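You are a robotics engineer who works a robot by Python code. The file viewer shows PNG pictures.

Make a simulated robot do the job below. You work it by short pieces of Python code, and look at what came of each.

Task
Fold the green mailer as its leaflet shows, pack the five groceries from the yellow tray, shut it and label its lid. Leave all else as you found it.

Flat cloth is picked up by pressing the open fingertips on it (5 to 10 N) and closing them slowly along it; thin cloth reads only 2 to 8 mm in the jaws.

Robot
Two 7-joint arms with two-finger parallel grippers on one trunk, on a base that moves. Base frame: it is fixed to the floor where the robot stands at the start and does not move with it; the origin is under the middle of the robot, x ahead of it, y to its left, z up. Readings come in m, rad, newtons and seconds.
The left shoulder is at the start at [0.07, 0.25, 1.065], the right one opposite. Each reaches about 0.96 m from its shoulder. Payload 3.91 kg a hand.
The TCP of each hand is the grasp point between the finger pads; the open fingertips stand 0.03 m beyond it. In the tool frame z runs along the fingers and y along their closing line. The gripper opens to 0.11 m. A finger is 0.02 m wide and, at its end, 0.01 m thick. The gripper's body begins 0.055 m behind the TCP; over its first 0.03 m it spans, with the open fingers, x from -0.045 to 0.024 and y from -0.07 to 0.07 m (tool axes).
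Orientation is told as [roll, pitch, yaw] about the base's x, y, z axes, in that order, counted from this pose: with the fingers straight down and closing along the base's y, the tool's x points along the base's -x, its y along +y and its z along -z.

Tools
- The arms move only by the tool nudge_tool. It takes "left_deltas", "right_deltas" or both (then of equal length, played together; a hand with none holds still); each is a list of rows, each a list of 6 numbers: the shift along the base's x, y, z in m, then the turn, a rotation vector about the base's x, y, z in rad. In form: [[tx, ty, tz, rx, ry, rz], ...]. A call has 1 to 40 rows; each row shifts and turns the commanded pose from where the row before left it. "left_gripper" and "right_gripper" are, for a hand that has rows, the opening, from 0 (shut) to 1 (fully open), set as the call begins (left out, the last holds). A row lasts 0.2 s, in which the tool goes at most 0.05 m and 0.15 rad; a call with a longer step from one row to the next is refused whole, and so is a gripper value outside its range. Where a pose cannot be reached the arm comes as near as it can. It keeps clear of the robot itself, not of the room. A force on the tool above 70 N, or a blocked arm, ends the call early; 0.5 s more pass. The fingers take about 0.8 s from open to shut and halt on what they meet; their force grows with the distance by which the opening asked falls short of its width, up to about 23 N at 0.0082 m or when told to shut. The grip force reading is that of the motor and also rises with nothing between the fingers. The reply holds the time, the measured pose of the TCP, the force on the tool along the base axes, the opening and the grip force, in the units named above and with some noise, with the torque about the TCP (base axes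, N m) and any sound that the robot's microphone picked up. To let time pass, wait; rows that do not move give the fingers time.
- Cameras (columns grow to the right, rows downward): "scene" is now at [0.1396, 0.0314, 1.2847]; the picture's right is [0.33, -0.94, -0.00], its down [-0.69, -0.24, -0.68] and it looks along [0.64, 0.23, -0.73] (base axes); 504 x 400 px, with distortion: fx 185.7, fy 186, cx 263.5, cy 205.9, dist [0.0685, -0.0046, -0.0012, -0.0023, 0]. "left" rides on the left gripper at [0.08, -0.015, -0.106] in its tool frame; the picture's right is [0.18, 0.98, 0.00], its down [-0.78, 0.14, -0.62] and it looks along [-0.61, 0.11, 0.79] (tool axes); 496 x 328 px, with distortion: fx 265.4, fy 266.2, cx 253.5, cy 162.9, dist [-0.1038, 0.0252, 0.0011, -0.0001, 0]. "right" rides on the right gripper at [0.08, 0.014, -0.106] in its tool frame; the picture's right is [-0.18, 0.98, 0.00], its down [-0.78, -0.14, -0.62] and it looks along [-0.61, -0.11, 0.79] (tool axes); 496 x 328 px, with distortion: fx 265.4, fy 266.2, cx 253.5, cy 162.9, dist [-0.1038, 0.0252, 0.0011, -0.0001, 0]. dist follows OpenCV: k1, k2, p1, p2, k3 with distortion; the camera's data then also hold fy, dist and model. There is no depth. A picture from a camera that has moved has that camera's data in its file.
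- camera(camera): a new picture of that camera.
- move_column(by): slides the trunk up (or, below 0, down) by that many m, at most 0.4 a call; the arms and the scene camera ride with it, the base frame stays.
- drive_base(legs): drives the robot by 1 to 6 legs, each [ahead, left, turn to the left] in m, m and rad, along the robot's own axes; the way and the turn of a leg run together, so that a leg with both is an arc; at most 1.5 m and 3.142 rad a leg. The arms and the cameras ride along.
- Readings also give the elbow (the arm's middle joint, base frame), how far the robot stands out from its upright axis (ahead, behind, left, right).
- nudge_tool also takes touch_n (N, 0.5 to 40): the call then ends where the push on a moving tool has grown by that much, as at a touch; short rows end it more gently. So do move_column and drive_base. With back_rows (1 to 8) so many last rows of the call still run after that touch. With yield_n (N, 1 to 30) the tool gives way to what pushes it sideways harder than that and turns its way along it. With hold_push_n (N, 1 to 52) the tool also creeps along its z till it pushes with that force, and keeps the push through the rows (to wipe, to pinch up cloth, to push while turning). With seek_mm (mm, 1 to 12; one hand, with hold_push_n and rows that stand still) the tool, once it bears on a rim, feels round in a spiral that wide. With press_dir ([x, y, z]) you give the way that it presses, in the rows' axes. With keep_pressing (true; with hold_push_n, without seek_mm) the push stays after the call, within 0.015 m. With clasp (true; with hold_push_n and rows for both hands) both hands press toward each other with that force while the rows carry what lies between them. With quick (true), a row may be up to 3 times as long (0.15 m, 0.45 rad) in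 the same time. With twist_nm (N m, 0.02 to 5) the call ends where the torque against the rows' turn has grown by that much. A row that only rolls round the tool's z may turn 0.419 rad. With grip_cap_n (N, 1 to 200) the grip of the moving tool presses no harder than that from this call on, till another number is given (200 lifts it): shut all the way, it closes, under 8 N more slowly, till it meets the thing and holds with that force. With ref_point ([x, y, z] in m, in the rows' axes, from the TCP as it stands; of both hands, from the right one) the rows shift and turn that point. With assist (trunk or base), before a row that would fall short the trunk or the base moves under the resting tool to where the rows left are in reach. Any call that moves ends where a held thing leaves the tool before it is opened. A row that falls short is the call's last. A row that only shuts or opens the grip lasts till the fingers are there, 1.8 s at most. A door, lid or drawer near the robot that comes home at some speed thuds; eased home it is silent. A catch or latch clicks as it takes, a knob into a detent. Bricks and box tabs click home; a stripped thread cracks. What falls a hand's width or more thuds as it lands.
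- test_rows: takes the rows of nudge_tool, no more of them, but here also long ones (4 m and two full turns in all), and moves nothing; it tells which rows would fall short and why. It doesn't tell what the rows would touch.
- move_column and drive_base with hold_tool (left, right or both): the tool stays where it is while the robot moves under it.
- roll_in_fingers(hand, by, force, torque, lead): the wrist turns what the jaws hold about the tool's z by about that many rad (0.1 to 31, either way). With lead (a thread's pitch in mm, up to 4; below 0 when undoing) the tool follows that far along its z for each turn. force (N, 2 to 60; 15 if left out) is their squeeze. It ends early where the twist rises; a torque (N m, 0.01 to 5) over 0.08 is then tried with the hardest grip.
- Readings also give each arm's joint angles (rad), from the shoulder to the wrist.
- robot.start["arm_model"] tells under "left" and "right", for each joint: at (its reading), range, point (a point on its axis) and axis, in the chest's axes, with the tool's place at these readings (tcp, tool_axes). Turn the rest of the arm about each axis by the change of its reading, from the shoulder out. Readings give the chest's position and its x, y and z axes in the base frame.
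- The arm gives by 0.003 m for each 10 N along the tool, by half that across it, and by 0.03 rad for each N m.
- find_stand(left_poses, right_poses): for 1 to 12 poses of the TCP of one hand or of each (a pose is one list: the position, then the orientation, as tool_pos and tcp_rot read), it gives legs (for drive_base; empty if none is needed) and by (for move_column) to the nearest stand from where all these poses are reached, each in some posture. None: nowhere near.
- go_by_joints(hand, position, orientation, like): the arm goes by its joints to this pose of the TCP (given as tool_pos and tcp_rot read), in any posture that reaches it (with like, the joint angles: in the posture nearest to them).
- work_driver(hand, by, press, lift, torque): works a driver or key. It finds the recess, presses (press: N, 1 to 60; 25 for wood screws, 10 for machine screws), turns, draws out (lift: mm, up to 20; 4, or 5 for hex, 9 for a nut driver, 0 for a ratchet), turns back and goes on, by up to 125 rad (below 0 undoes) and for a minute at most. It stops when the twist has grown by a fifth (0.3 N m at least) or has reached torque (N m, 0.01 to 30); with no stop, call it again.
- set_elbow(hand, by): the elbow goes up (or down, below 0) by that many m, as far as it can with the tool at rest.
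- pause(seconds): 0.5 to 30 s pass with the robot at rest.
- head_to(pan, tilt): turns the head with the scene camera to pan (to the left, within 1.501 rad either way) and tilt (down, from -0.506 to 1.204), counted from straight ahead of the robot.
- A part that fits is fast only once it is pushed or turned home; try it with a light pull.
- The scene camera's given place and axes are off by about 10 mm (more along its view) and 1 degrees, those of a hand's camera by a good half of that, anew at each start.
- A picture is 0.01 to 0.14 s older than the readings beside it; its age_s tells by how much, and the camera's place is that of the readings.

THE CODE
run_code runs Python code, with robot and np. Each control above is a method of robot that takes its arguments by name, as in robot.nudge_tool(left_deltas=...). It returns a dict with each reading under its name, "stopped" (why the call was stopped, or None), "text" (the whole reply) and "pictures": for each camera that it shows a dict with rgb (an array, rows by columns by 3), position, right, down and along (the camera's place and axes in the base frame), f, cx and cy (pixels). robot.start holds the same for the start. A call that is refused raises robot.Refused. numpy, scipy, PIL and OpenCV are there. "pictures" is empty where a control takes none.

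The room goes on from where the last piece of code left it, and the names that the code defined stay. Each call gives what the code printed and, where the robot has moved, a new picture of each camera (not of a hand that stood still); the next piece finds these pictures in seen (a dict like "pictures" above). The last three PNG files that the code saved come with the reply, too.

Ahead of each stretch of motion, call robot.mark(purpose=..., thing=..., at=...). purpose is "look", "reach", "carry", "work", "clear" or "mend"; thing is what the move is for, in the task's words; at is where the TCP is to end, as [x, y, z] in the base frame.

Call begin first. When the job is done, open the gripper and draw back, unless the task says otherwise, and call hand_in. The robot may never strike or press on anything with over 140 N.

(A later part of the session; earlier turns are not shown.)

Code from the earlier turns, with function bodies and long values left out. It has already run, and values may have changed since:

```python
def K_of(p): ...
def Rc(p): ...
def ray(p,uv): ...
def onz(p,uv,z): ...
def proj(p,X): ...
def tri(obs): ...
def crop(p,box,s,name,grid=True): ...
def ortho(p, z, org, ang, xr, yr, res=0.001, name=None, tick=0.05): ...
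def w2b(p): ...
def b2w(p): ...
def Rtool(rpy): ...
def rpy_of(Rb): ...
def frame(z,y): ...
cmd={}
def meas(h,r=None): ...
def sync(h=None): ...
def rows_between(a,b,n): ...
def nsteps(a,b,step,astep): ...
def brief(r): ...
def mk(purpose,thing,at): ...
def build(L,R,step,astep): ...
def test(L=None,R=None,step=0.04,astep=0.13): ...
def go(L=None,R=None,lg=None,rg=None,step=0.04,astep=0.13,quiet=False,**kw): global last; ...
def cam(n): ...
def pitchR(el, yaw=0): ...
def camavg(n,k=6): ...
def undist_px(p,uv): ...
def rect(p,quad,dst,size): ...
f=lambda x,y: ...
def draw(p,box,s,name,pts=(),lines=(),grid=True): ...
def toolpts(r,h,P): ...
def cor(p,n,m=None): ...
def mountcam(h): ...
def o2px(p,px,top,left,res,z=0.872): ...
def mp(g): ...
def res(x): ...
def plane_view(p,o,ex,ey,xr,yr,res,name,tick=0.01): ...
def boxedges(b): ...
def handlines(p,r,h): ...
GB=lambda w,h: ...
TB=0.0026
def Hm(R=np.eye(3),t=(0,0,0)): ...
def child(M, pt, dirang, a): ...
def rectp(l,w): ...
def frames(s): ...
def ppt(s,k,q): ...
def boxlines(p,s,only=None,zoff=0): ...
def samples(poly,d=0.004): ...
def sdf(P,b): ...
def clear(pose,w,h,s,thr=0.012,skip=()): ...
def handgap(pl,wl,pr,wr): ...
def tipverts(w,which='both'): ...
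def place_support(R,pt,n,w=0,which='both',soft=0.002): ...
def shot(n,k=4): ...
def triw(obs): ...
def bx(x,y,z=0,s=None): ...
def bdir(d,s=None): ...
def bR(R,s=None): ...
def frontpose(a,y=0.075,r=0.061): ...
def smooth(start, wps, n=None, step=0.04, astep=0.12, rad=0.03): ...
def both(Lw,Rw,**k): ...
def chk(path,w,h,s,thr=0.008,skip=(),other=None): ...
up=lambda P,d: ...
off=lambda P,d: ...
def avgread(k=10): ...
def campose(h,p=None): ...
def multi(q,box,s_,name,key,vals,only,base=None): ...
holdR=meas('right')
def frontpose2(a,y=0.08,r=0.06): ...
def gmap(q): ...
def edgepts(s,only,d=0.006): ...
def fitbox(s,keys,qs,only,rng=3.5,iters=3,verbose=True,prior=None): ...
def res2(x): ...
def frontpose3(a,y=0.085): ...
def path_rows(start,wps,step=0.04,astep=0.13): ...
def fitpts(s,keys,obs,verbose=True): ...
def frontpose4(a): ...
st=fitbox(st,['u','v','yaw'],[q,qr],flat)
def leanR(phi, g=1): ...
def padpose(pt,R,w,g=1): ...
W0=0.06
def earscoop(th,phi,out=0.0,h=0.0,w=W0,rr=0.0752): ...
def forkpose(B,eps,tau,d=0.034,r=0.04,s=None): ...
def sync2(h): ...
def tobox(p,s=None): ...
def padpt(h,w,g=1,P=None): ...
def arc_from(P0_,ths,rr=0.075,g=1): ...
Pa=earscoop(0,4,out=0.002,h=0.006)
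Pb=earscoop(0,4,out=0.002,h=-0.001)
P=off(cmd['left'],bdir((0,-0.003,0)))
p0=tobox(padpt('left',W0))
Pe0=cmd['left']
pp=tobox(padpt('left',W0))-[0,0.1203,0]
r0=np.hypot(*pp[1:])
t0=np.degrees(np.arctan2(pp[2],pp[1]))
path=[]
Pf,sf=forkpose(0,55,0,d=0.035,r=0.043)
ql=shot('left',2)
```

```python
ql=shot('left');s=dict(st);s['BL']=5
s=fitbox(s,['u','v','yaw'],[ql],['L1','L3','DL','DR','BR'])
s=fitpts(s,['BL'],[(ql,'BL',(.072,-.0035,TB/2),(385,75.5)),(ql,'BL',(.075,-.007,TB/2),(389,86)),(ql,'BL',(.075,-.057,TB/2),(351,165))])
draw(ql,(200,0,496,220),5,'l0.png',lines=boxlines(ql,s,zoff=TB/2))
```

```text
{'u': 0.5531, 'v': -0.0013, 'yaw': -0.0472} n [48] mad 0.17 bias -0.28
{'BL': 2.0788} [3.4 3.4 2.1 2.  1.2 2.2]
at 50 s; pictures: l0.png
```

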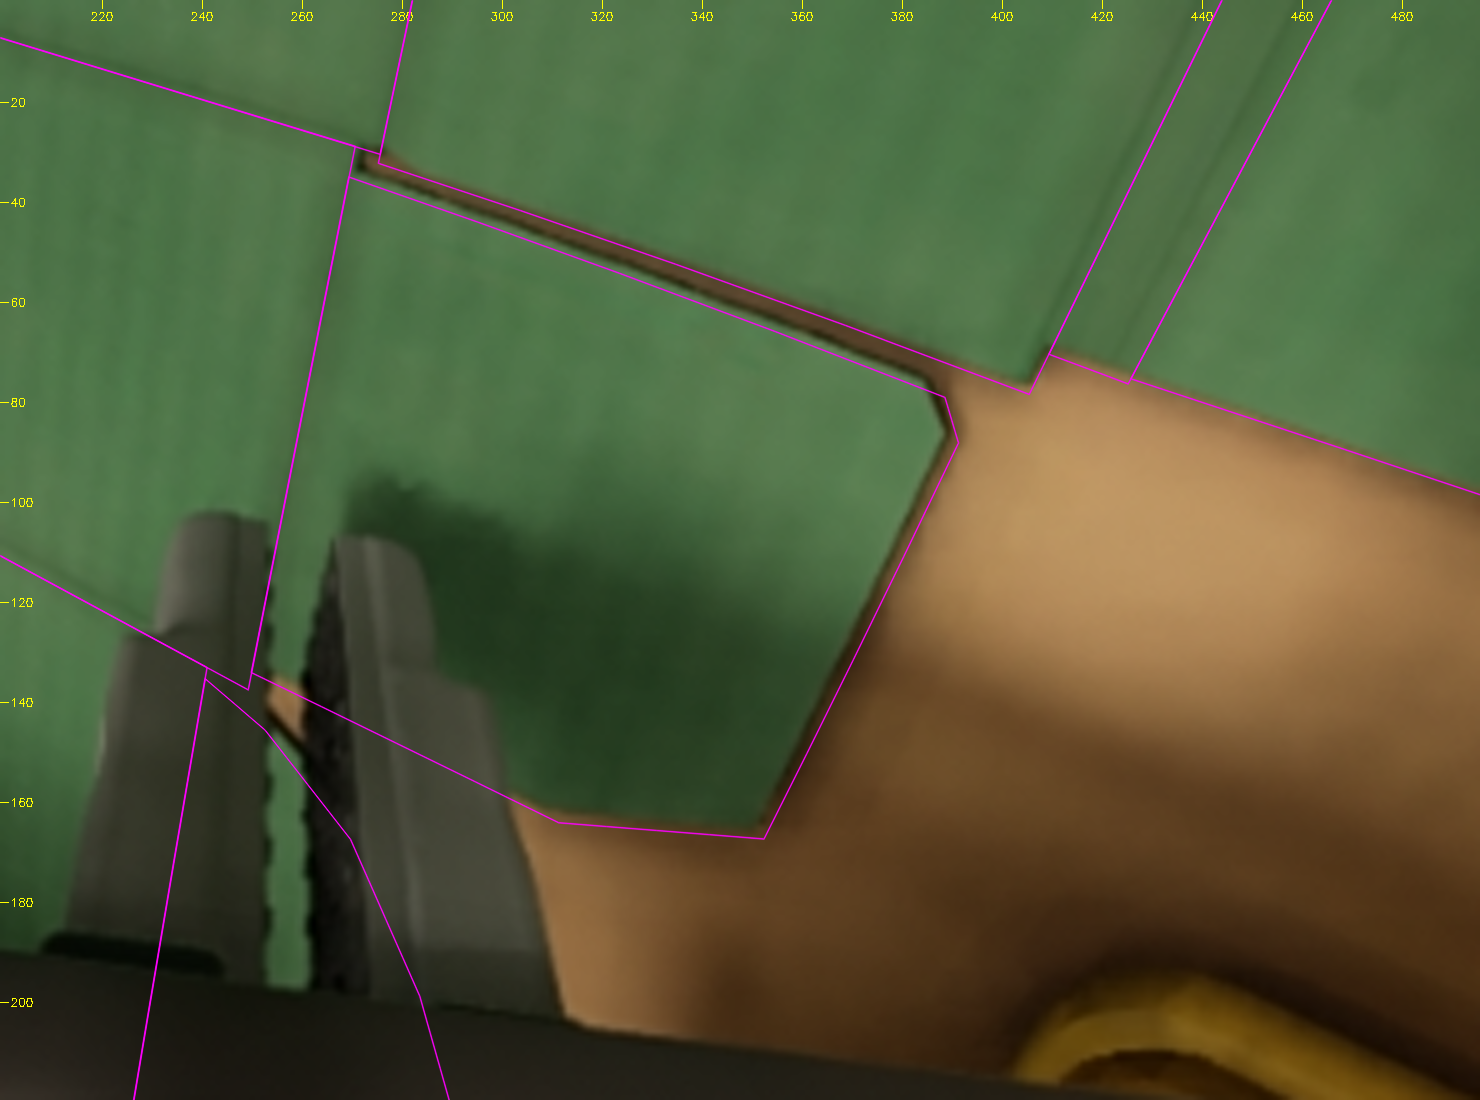

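```python
st.update(u=0.5522,v=-0.001,yaw=-0.051);st['BL']=0
Pa=earscoop(0,3.6,out=0.003,h=0.007);Pb=earscoop(0,3.6,out=0.003,h=-0.001)
mk('mend','green mailer: edge of the left back ear',Pb[0])
Lp=smooth(cmd['left'],[(Pa[0]+[0,-0.002,0.022],leanR(12)),Pa[:2]],rad=0.012)
go(L=Lp,lg=W0,quiet=True)
r=go(L=[(Pb[0],Pb[1],3)],touch_n=1.5)
sync2('left');print('pad',tobox(padpt('left',W0)))
P=off(cmd['left'],bdir((0,-0.004,0)))
r=go(L=[(P[0],None,2),(P[0],None,5)],hold_push_n=6,press_dir=list(w2b(bdir((0,-1,0)))))
sync2('left');p0=tobox(padpt('left',W0));print('pad',p0)
ql=shot('left',2);crop(ql,(250,60,370,170),9,'l0.png')
```

```text
t=53.0 stopped=stopped in row 3 (left hand): the force on the tool changed by as much as was asked; the commanded pose now lies on the row's line, as far along as the tool got
 L p=[0.6802 0.1617 0.8932] z=[-0.   -0.07 -1.  ] y=[ 0.05  1.   -0.07] F=[ 0.3  0.  -0.3] T=[ 0.01 -0.01 -0.03] w=0.0594 gf=0.1 q=[ 1.72  0.48 -2.04  1.39  1.84 -1.16  0.77]
 R p=[ 0.5715 -0.04    0.8945] z=[ 0.27 -0.   -0.96] y=[0.02 1.   0.  ] F=[ 1.6 -1.6 14.4] T=[-0.08 -0.02 -0.14] w=0.1097 gf=0.0 q=[ 1.35  0.43 -1.53  1.83 -2.05  1.53 -1.72]
  left joints allow a turn about the tool's z of: [3.665, -2.443]
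  stopped in row 3 (left hand): the force on the tool changed by as much as was asked; the commanded pose now lies on the row's line, as far along as the tool got
pad [0.1209 0.1966 0.0011]
t=54.5 stopped=None
 L p=[0.6827 0.159  0.8931] z=[-0.   -0.06 -1.  ] y=[ 0.05  1.   -0.06] F=[-0.2  4.9  0.5] T=[0.13 0.04 0.03] w=0.0605 gf=2.4 q=[ 1.72  0.48 -2.04  1.39  1.83 -1.17  0.78]
 R p=[ 0.5715 -0.0401  0.8945] z=[ 0.27 -0.01 -0.96] y=[0.02 1.   0.  ] F=[ 1.2 -1.2 15. ] T=[-0.04 -0.04 -0.15] w=0.1097 gf=0.1 q=[ 1.35  0.43 -1.53  1.83 -2.05  1.53 -1.72]
  left_mean force: [-1.99, 6.39, 0.36]
  right_mean force: [2.42, -2.27, 14.76]
  left joints allow a turn about the tool's z of: [3.665, -2.443]
pad [0.1226 0.1941 0.0008]
at 55 s; pictures: scene, left, l0.png
```

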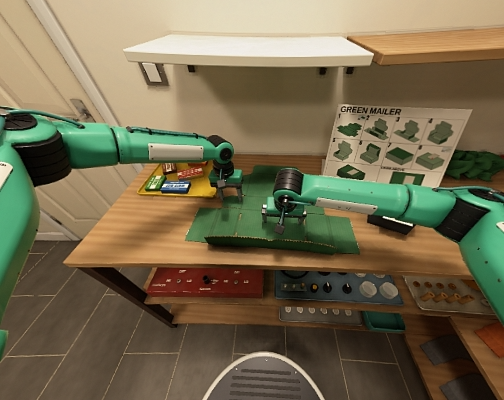

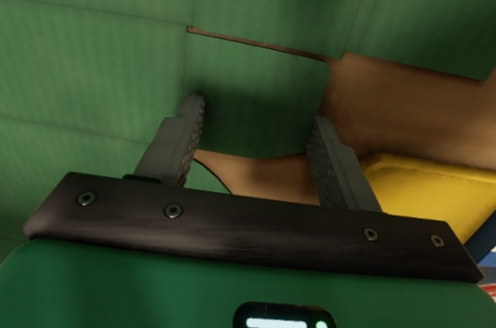

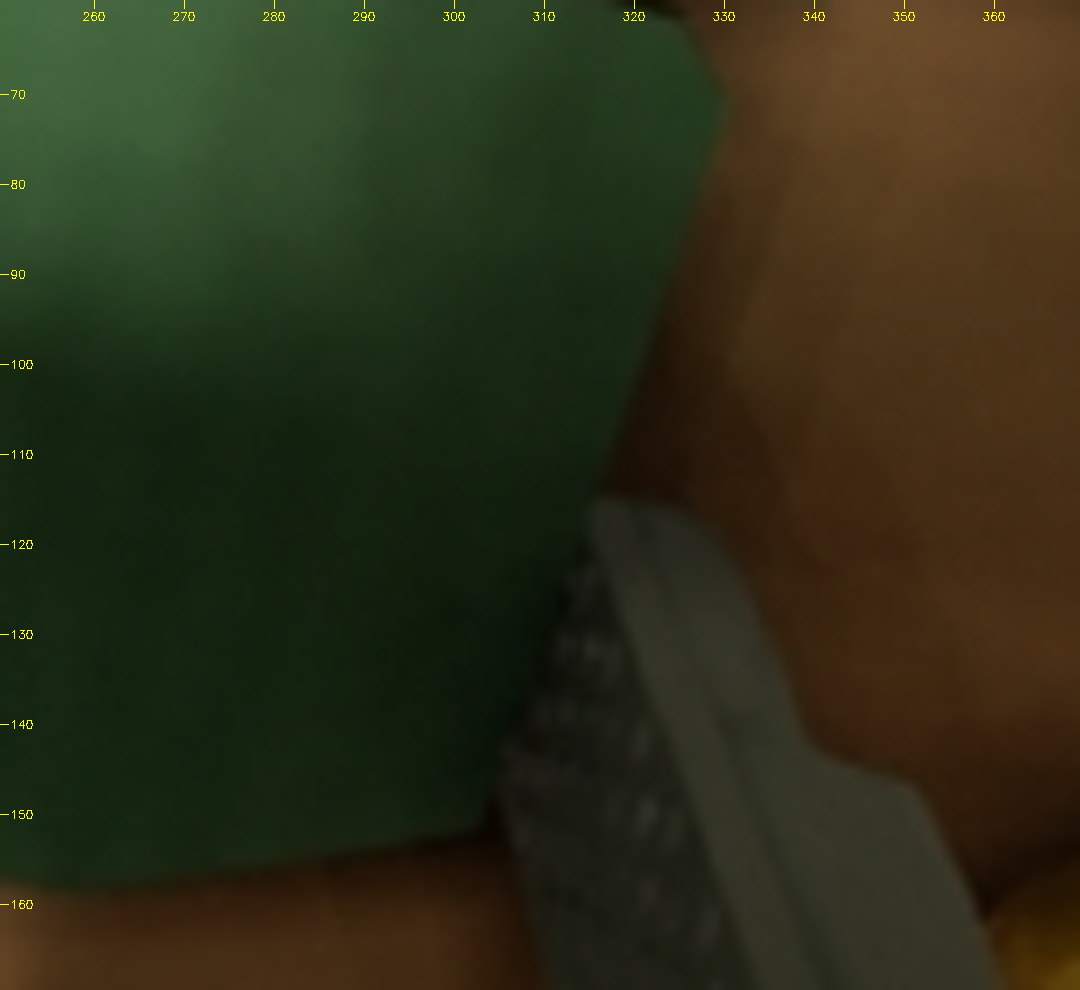

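```python
def arc_rel(P0_,t0,ths,rr=0.074,g=1):
    f=lambda t:np.array([0,g*rr*np.cos(np.radians(t)),rr*np.sin(np.radians(t))])
    return [off(P0_,bdir(f(t)-f(t0)))+(1,) for t in ths]
def pdir(a,g=1): return [float(x) for x in w2b(bdir((0,-g*np.cos(np.radians(a)),-np.sin(np.radians(a)))))]
mk('work','green mailer: lift the left back ear by its edge',earscoop(45,4)[0])
r=go(L=arc_rel(cmd['left'],0,[1,3,7,13,20,28,36,45]),hold_push_n=5,press_dir=pdir(18))
sync2('left');print('pad',tobox(padpt('left',W0)))
ql=shot('left',2);multi(ql,(100,0,400,220),5,'l0.png','BL',[0,45],['BL'])
```

```text
t=56.6 stopped=None
 L p=[0.681  0.1355 0.9464] z=[-0.   -0.07 -1.  ] y=[ 0.05  1.   -0.07] F=[-0.5  0.1  0. ] T=[0.04 0.01 0.03] w=0.0595 gf=0.0 q=[ 1.78  0.46 -1.98  1.4   1.86 -1.24  0.8 ]
 R p=[ 0.5715 -0.0401  0.8945] z=[ 0.27 -0.01 -0.96] y=[0.02 1.   0.  ] F=[ 1.3 -1.1 14.5] T=[-0.09 -0.07 -0.2 ] w=0.1097 gf=0.1 q=[ 1.35  0.43 -1.53  1.83 -2.05  1.53 -1.72]
  left joints allow a turn about the tool's z of: [3.84, -2.443]
pad [0.1222 0.1709 0.0539]
at 57 s; pictures: scene, left, l0.png
```

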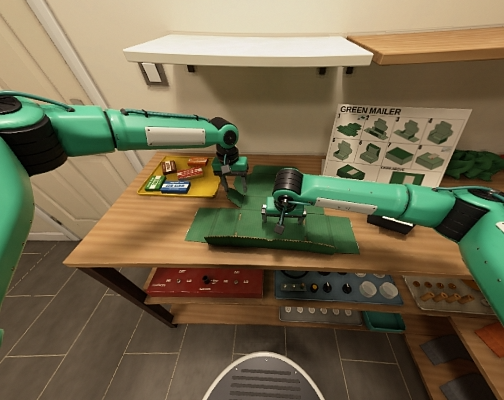

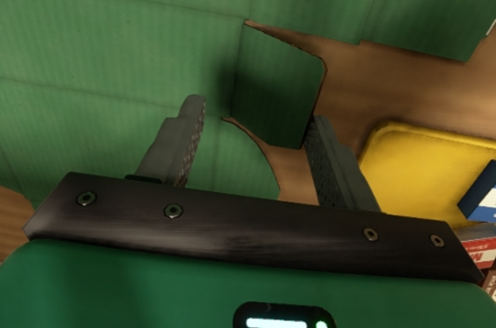

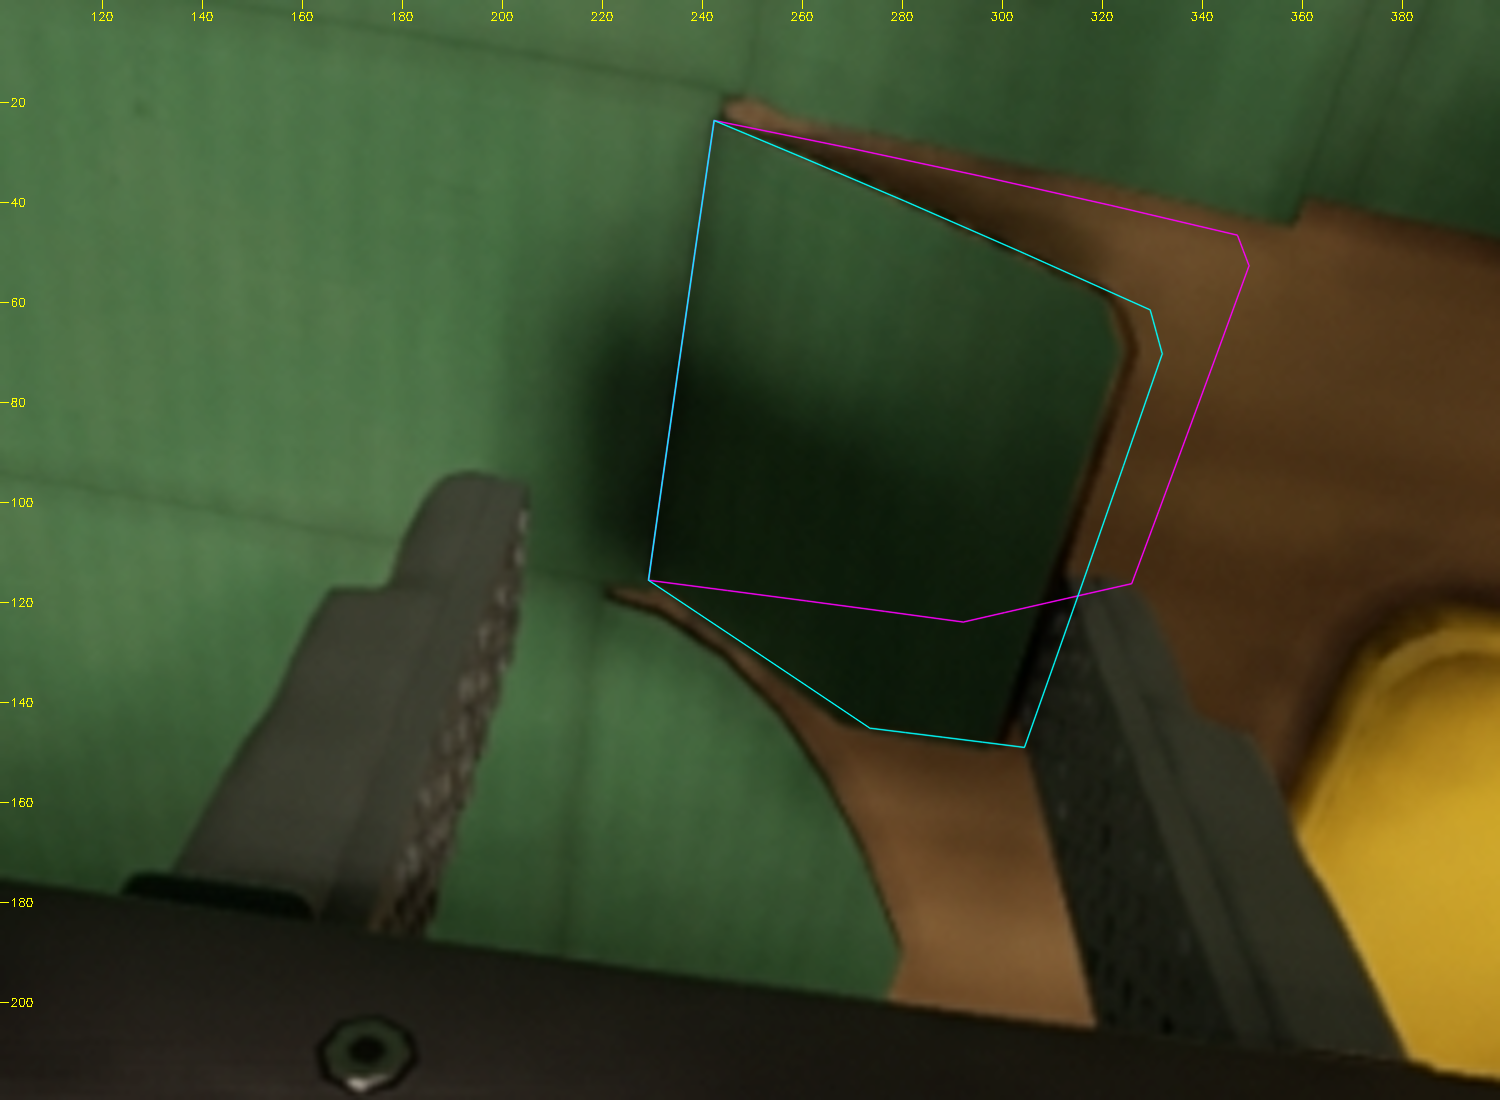

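```python
path=[padpose(bx(0.1225,0.1203+0.044,0.0535),leanR(4),W0),padpose(bx(0.123,0.1203+0.036,0.049),leanR(7),W0),padpose(bx(0.123,0.1203+0.033,0.040),leanR(13),W0)]
mk('reach','green mailer: left back ear',path[-1][0])
r=go(L=path)
ql=shot('left',2);multi(ql,(100,0,400,220),5,'l0.png','BL',[45,60],['BL'])
```

```text
t=57.6 stopped=None
 L p=[0.6809 0.1252 0.9363] z=[-0.01 -0.22 -0.97] y=[ 0.05  0.97 -0.22] F=[-0.2  1.6  1.3] T=[ 0.05 -0.    0.  ] w=0.0595 gf=0.7 q=[ 1.71  0.5  -1.91  1.39  1.92 -1.17  0.75]
 R p=[ 0.5715 -0.0401  0.8945] z=[ 0.27 -0.01 -0.96] y=[0.02 1.   0.  ] F=[ 2.2 -2.  14.8] T=[-0.07 -0.07 -0.23] w=0.1097 gf=0.0 q=[ 1.35  0.43 -1.53  1.83 -2.05  1.53 -1.72]
  left joints allow a turn about the tool's z of: [3.665, -2.443]
at 58 s; pictures: scene, left, l0.png
```

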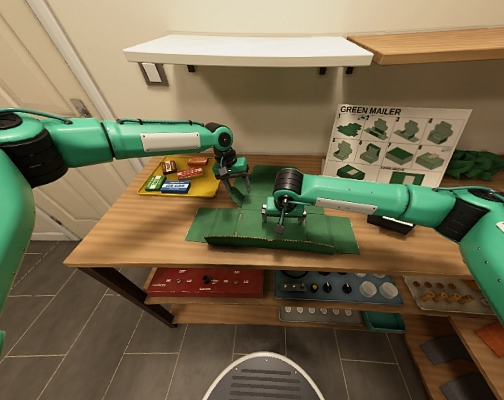

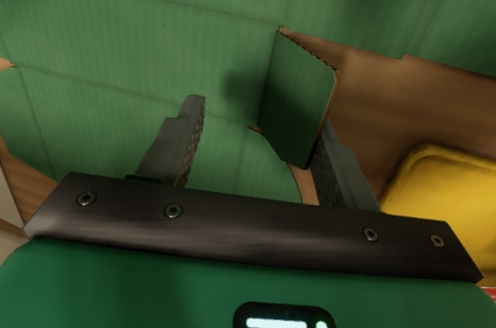

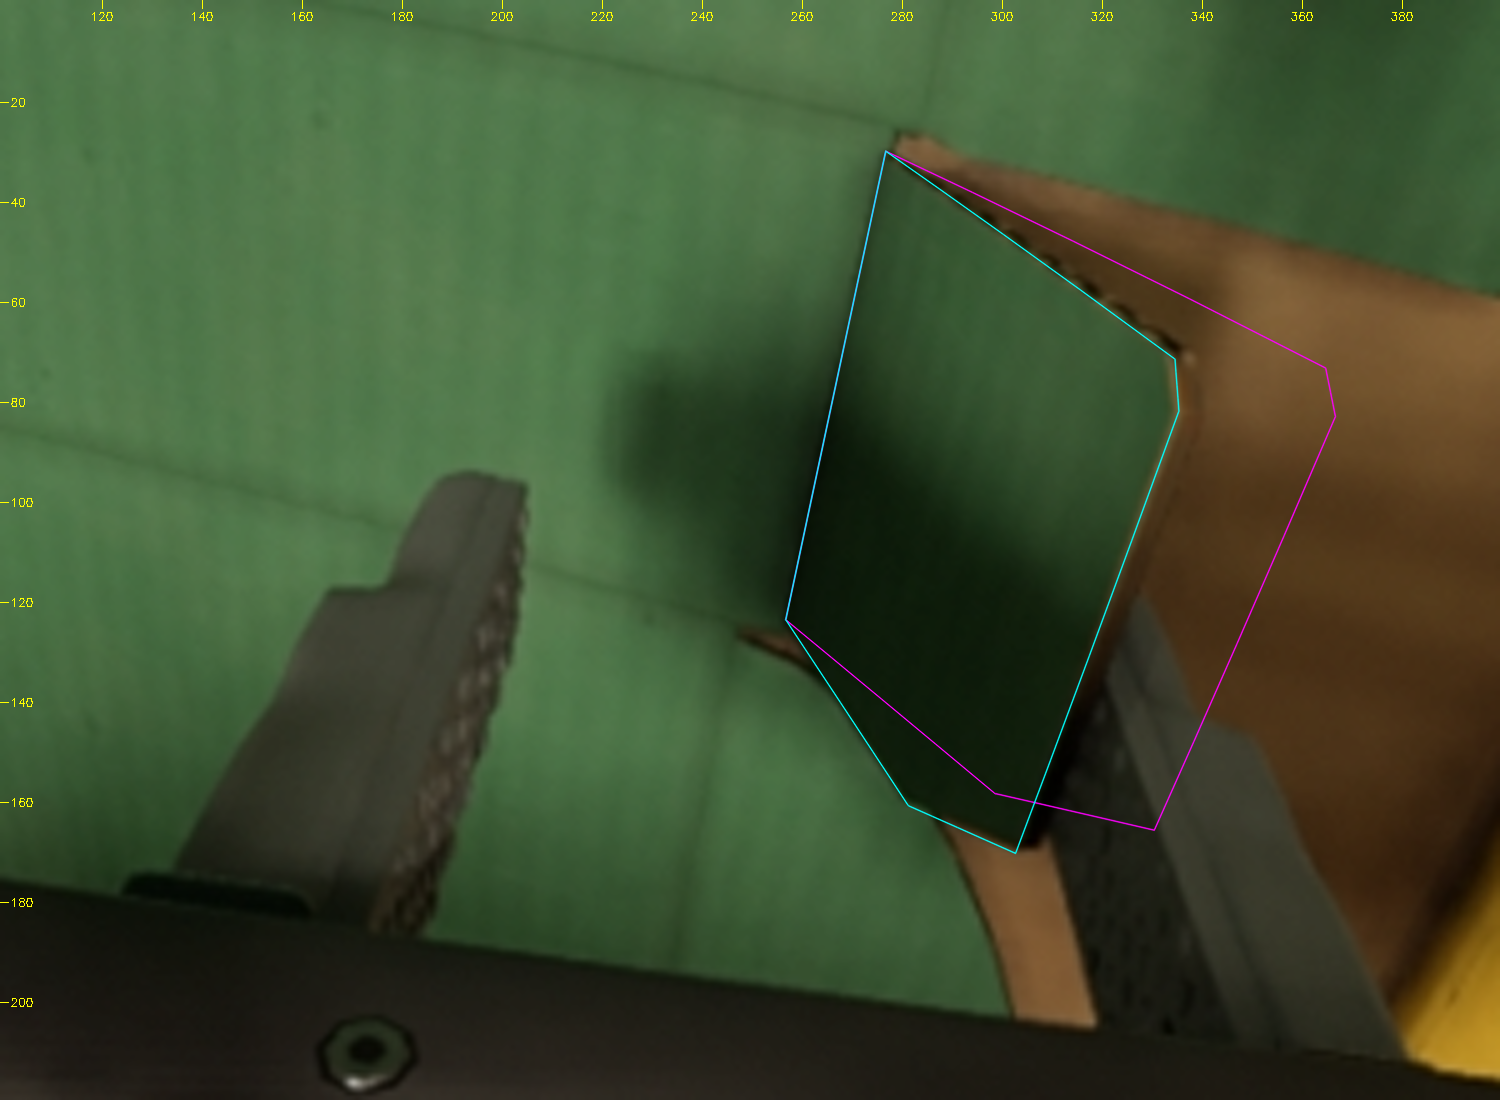

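```python
Pf,sf=forkpose(0,55,0,d=0.033,r=0.045)
mk('reach','green mailer: left back ear',Pf[0])
r=go(L=[(Pf[0],Pf[1],4)],lg=0.005)
st['BL']=55
ql=shot('left',2);draw(ql,(0,0,496,328),3,'l0.png',lines=boxlines(ql,st))
seq=[(4,54,1),(10,50,6),(18,44,13),(27,37,20),(37,30,27),(48,22,34),(60,14,40),(72,7,44),(85,2,46),(98,0,47),(110,0,47),(120,0,47),(130,0,47),(138,0,47)]
fk=[]
for B,e,tau in seq:
    P,s=forkpose(B,e,tau,d=0.033,r=0.045);fk.append(P)
    print(B,P[0].round(3),clear(P,0.005,'left',s,skip=['BL']),clear(P,0.005,'left',s,thr=0.02,skip=list(frames(s))),clear(holdR,0.11,'right',s,skip=['base','R1'],thr=0.02))
test(L=fk);
```

```text
t=59.1 stopped=None
 L p=[0.6842 0.1487 0.9116] z=[-0.03 -0.57 -0.82] y=[ 0.04  0.82 -0.57] F=[0.2 1.2 0. ] T=[-0.03 -0.01 -0.04] w=0.0050 gf=0.0 q=[ 1.52  0.66 -1.74  1.37  2.12 -1.03  0.45]
 R p=[ 0.5715 -0.0401  0.8945] z=[ 0.27 -0.01 -0.96] y=[0.02 1.   0.  ] F=[ 1.6 -0.8 15.3] T=[-0.05 -0.08 -0.18] w=0.1097 gf=0.1 q=[ 1.35  0.43 -1.53  1.83 -2.05  1.53 -1.72]
  left joints allow a turn about the tool's z of: [3.491, -2.967]
4 [0.682 0.15  0.914] [] [] ['table/tip- 3.8']
10 [0.679 0.153 0.916] [] [] ['table/tip- 3.8']
18 [0.676 0.158 0.917] [] [] ['table/tip- 3.8']
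27 [0.673 0.162 0.918] [] [] ['table/tip- 3.8']
37 [0.67  0.165 0.919] [] [] ['table/tip- 3.8']
48 [0.666 0.167 0.921] [] [] ['table/tip- 3.8']
60 [0.661 0.168 0.923] [] [] ['table/tip- 3.8']
72 [0.655 0.168 0.925] ['DL/bump 6.3'] [] ['table/tip- 3.8']
85 [0.645 0.169 0.927] ['DL/bump 2.7'] [] ['table/tip- 3.8']
98 [0.632 0.169 0.926] ['DL/bump 1.1'] [] ['lid/bump 13.2', 'table/tip- 3.8']
110 [0.618 0.17  0.923] ['DL/bump 1.1'] [] ['lid/wrist -17.3', 'DR/body 17.9', 'T/wrist -19.3', 'table/tip- 3.8']
120 [0.608 0.17  0.918] ['DL/bump 1.1'] [] ['B/fin- 14.8', 'lid/wrist -28.6', 'DR/kn- 2.7', 'T/wrist -32.4', 'table/tip- 3.8']
130 [0.598 0.171 0.911] ['DL/bump 1.1'] [] ['B/fin- 2.3', 'BR/fin- 12.9', 'lid/body -17.9', 'DR/kn- 1.0', 'T/wrist 3.1', 'table/tip- 3.8']
138 [0.591 0.171 0.905] ['DL/bump 1.1'] ['table/tip- 17.9'] ['B/fin- -6.8', 'BR/fin- 12.0', 'lid/camarm -9.4', 'DR/kn- 1.0', 'T/cam 10.6', 'table/tip- 3.8']
24 rows: every row is in reach
at 59 s; pictures: scene, left, l0.png
```

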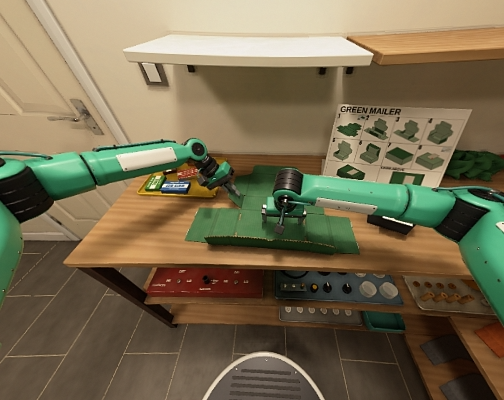

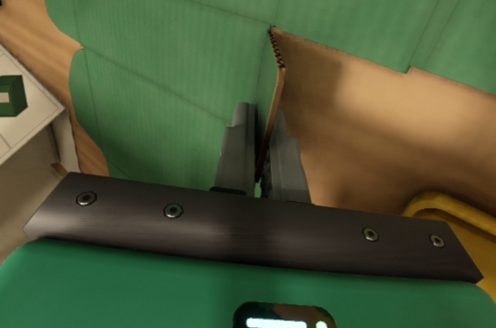

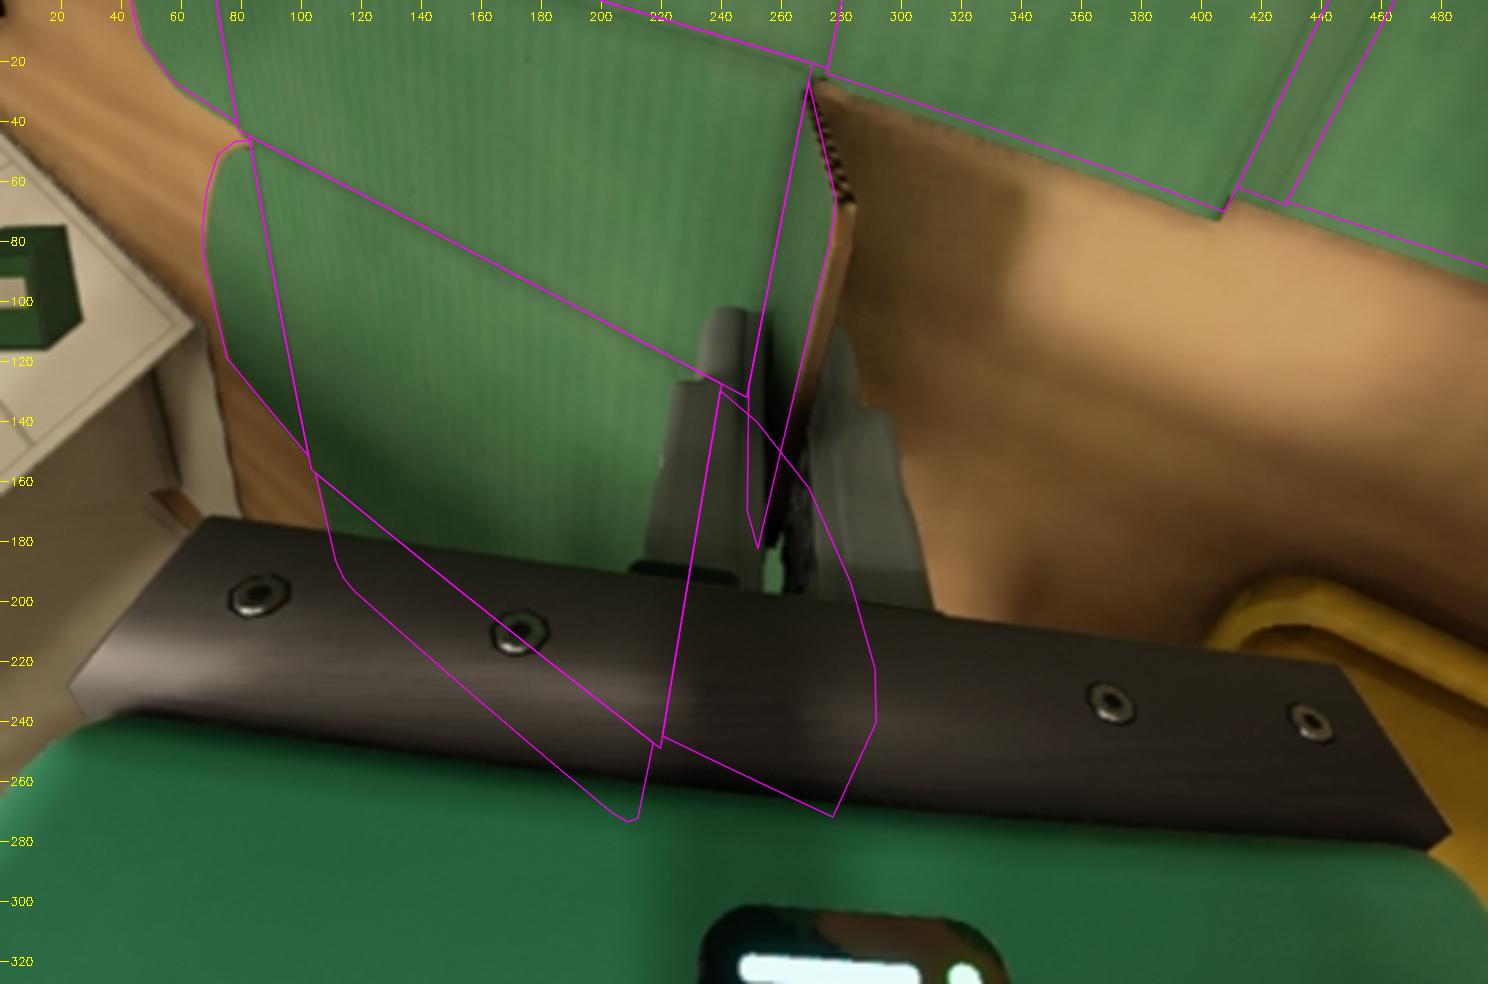

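```python
mk('work','green mailer: fold the back wall up',fk[9][0])
r=go(L=fk[:6])
st['B']=48;st['BL']=22
q=shot('scene');ql=shot('left',2)
draw(q,(170,110,370,280),6,'s.png',lines=boxlines(q,st));draw(ql,(0,0,496,328),3,'l0.png',lines=boxlines(ql,st))
```

```text
t=61.5 stopped=None
 L p=[0.6681 0.1698 0.9182] z=[-0.16 -0.76 -0.63] y=[ 0.7   0.36 -0.62] F=[ 4.2  2.9 -5.2] T=[ 0.25 -0.08  0.77] w=0.0127 gf=22.7 q=[ 1.31  0.72 -1.47  1.3   2.28 -1.21 -0.52]
 R p=[ 0.5711 -0.039   0.8949] z=[ 0.26  0.   -0.96] y=[0.02 1.   0.  ] F=[-1.4 -2.6 13.2] T=[0.2  0.05 0.08] w=0.1097 gf=0.0 q=[ 1.35  0.44 -1.53  1.83 -2.05  1.52 -1.73]
  left joints allow a turn about the tool's z of: [2.618, -3.84]
at 62 s; pictures: scene, left, s.png, l0.png
```

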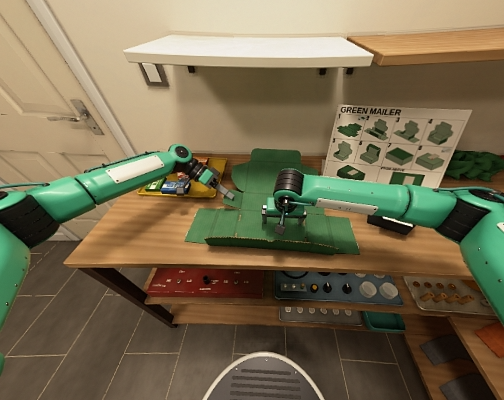

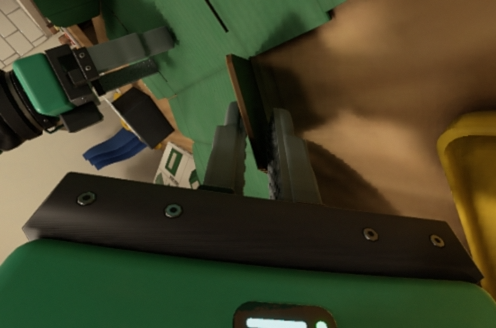

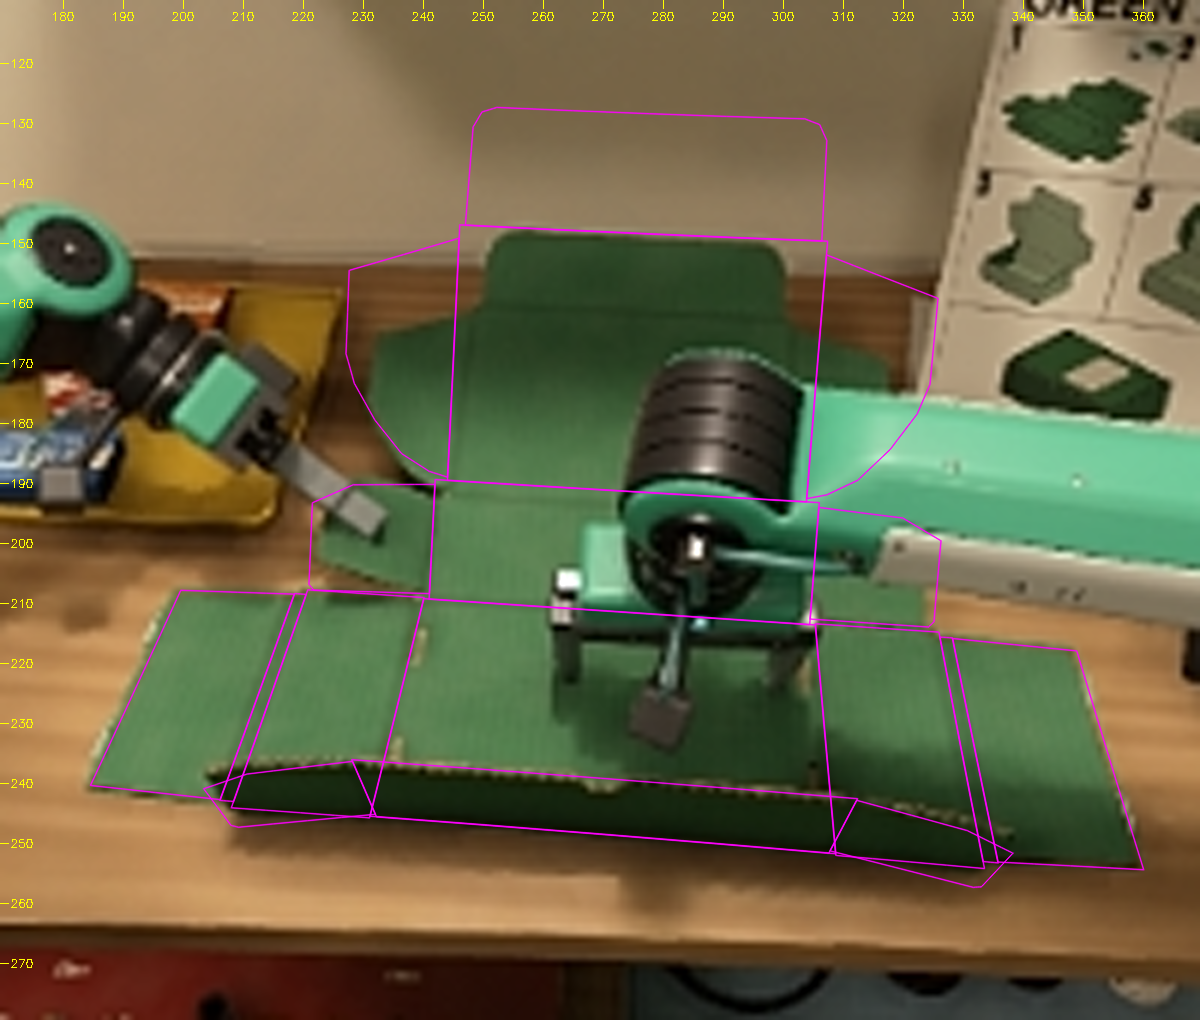

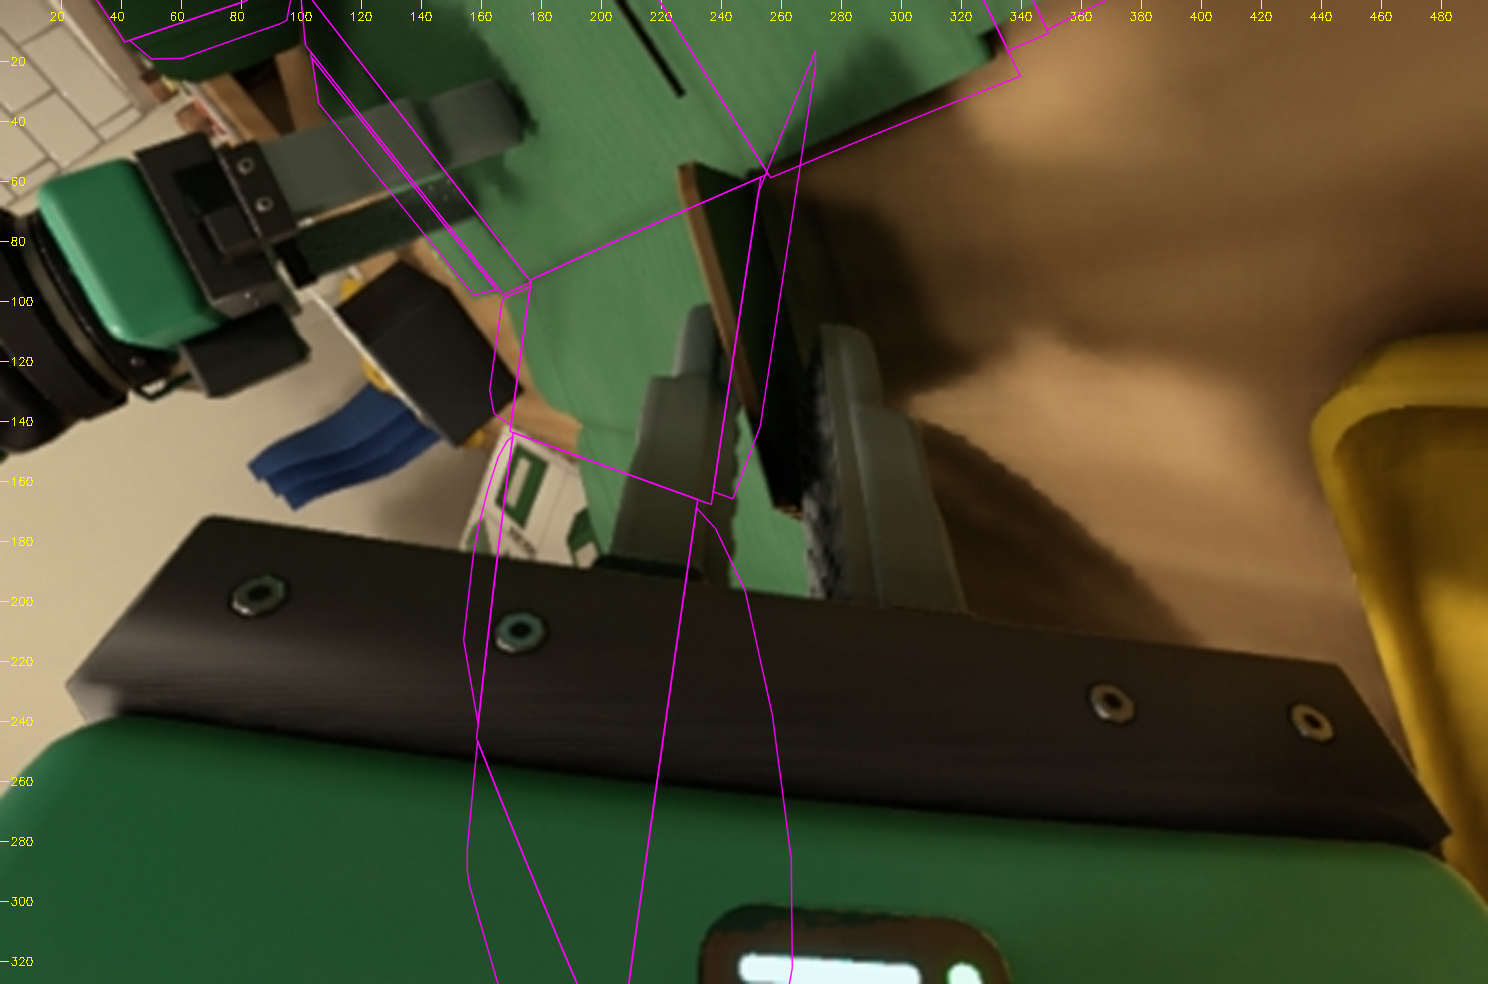

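```python
ql=shot('left');qr=shot('right')
s=dict(st);s.update(B=25,BL=38,lid=-3,FL=-3,FR=-3)
s=fitbox(s,['u','v','yaw'],[q],['L1','L3','R1','R3'])
crop(ql,(130,0,370,210),6,'l0.png');crop(qr,(0,0,496,328),3,'r0.png');crop(q,(205,135,335,225),10,'s.png')
```

```text
{'u': 0.5525, 'v': 0.0012, 'yaw': -0.0459} n [114] mad 0.17 bias 0.1
at 62 s; pictures: l0.png, r0.png, s.png
```

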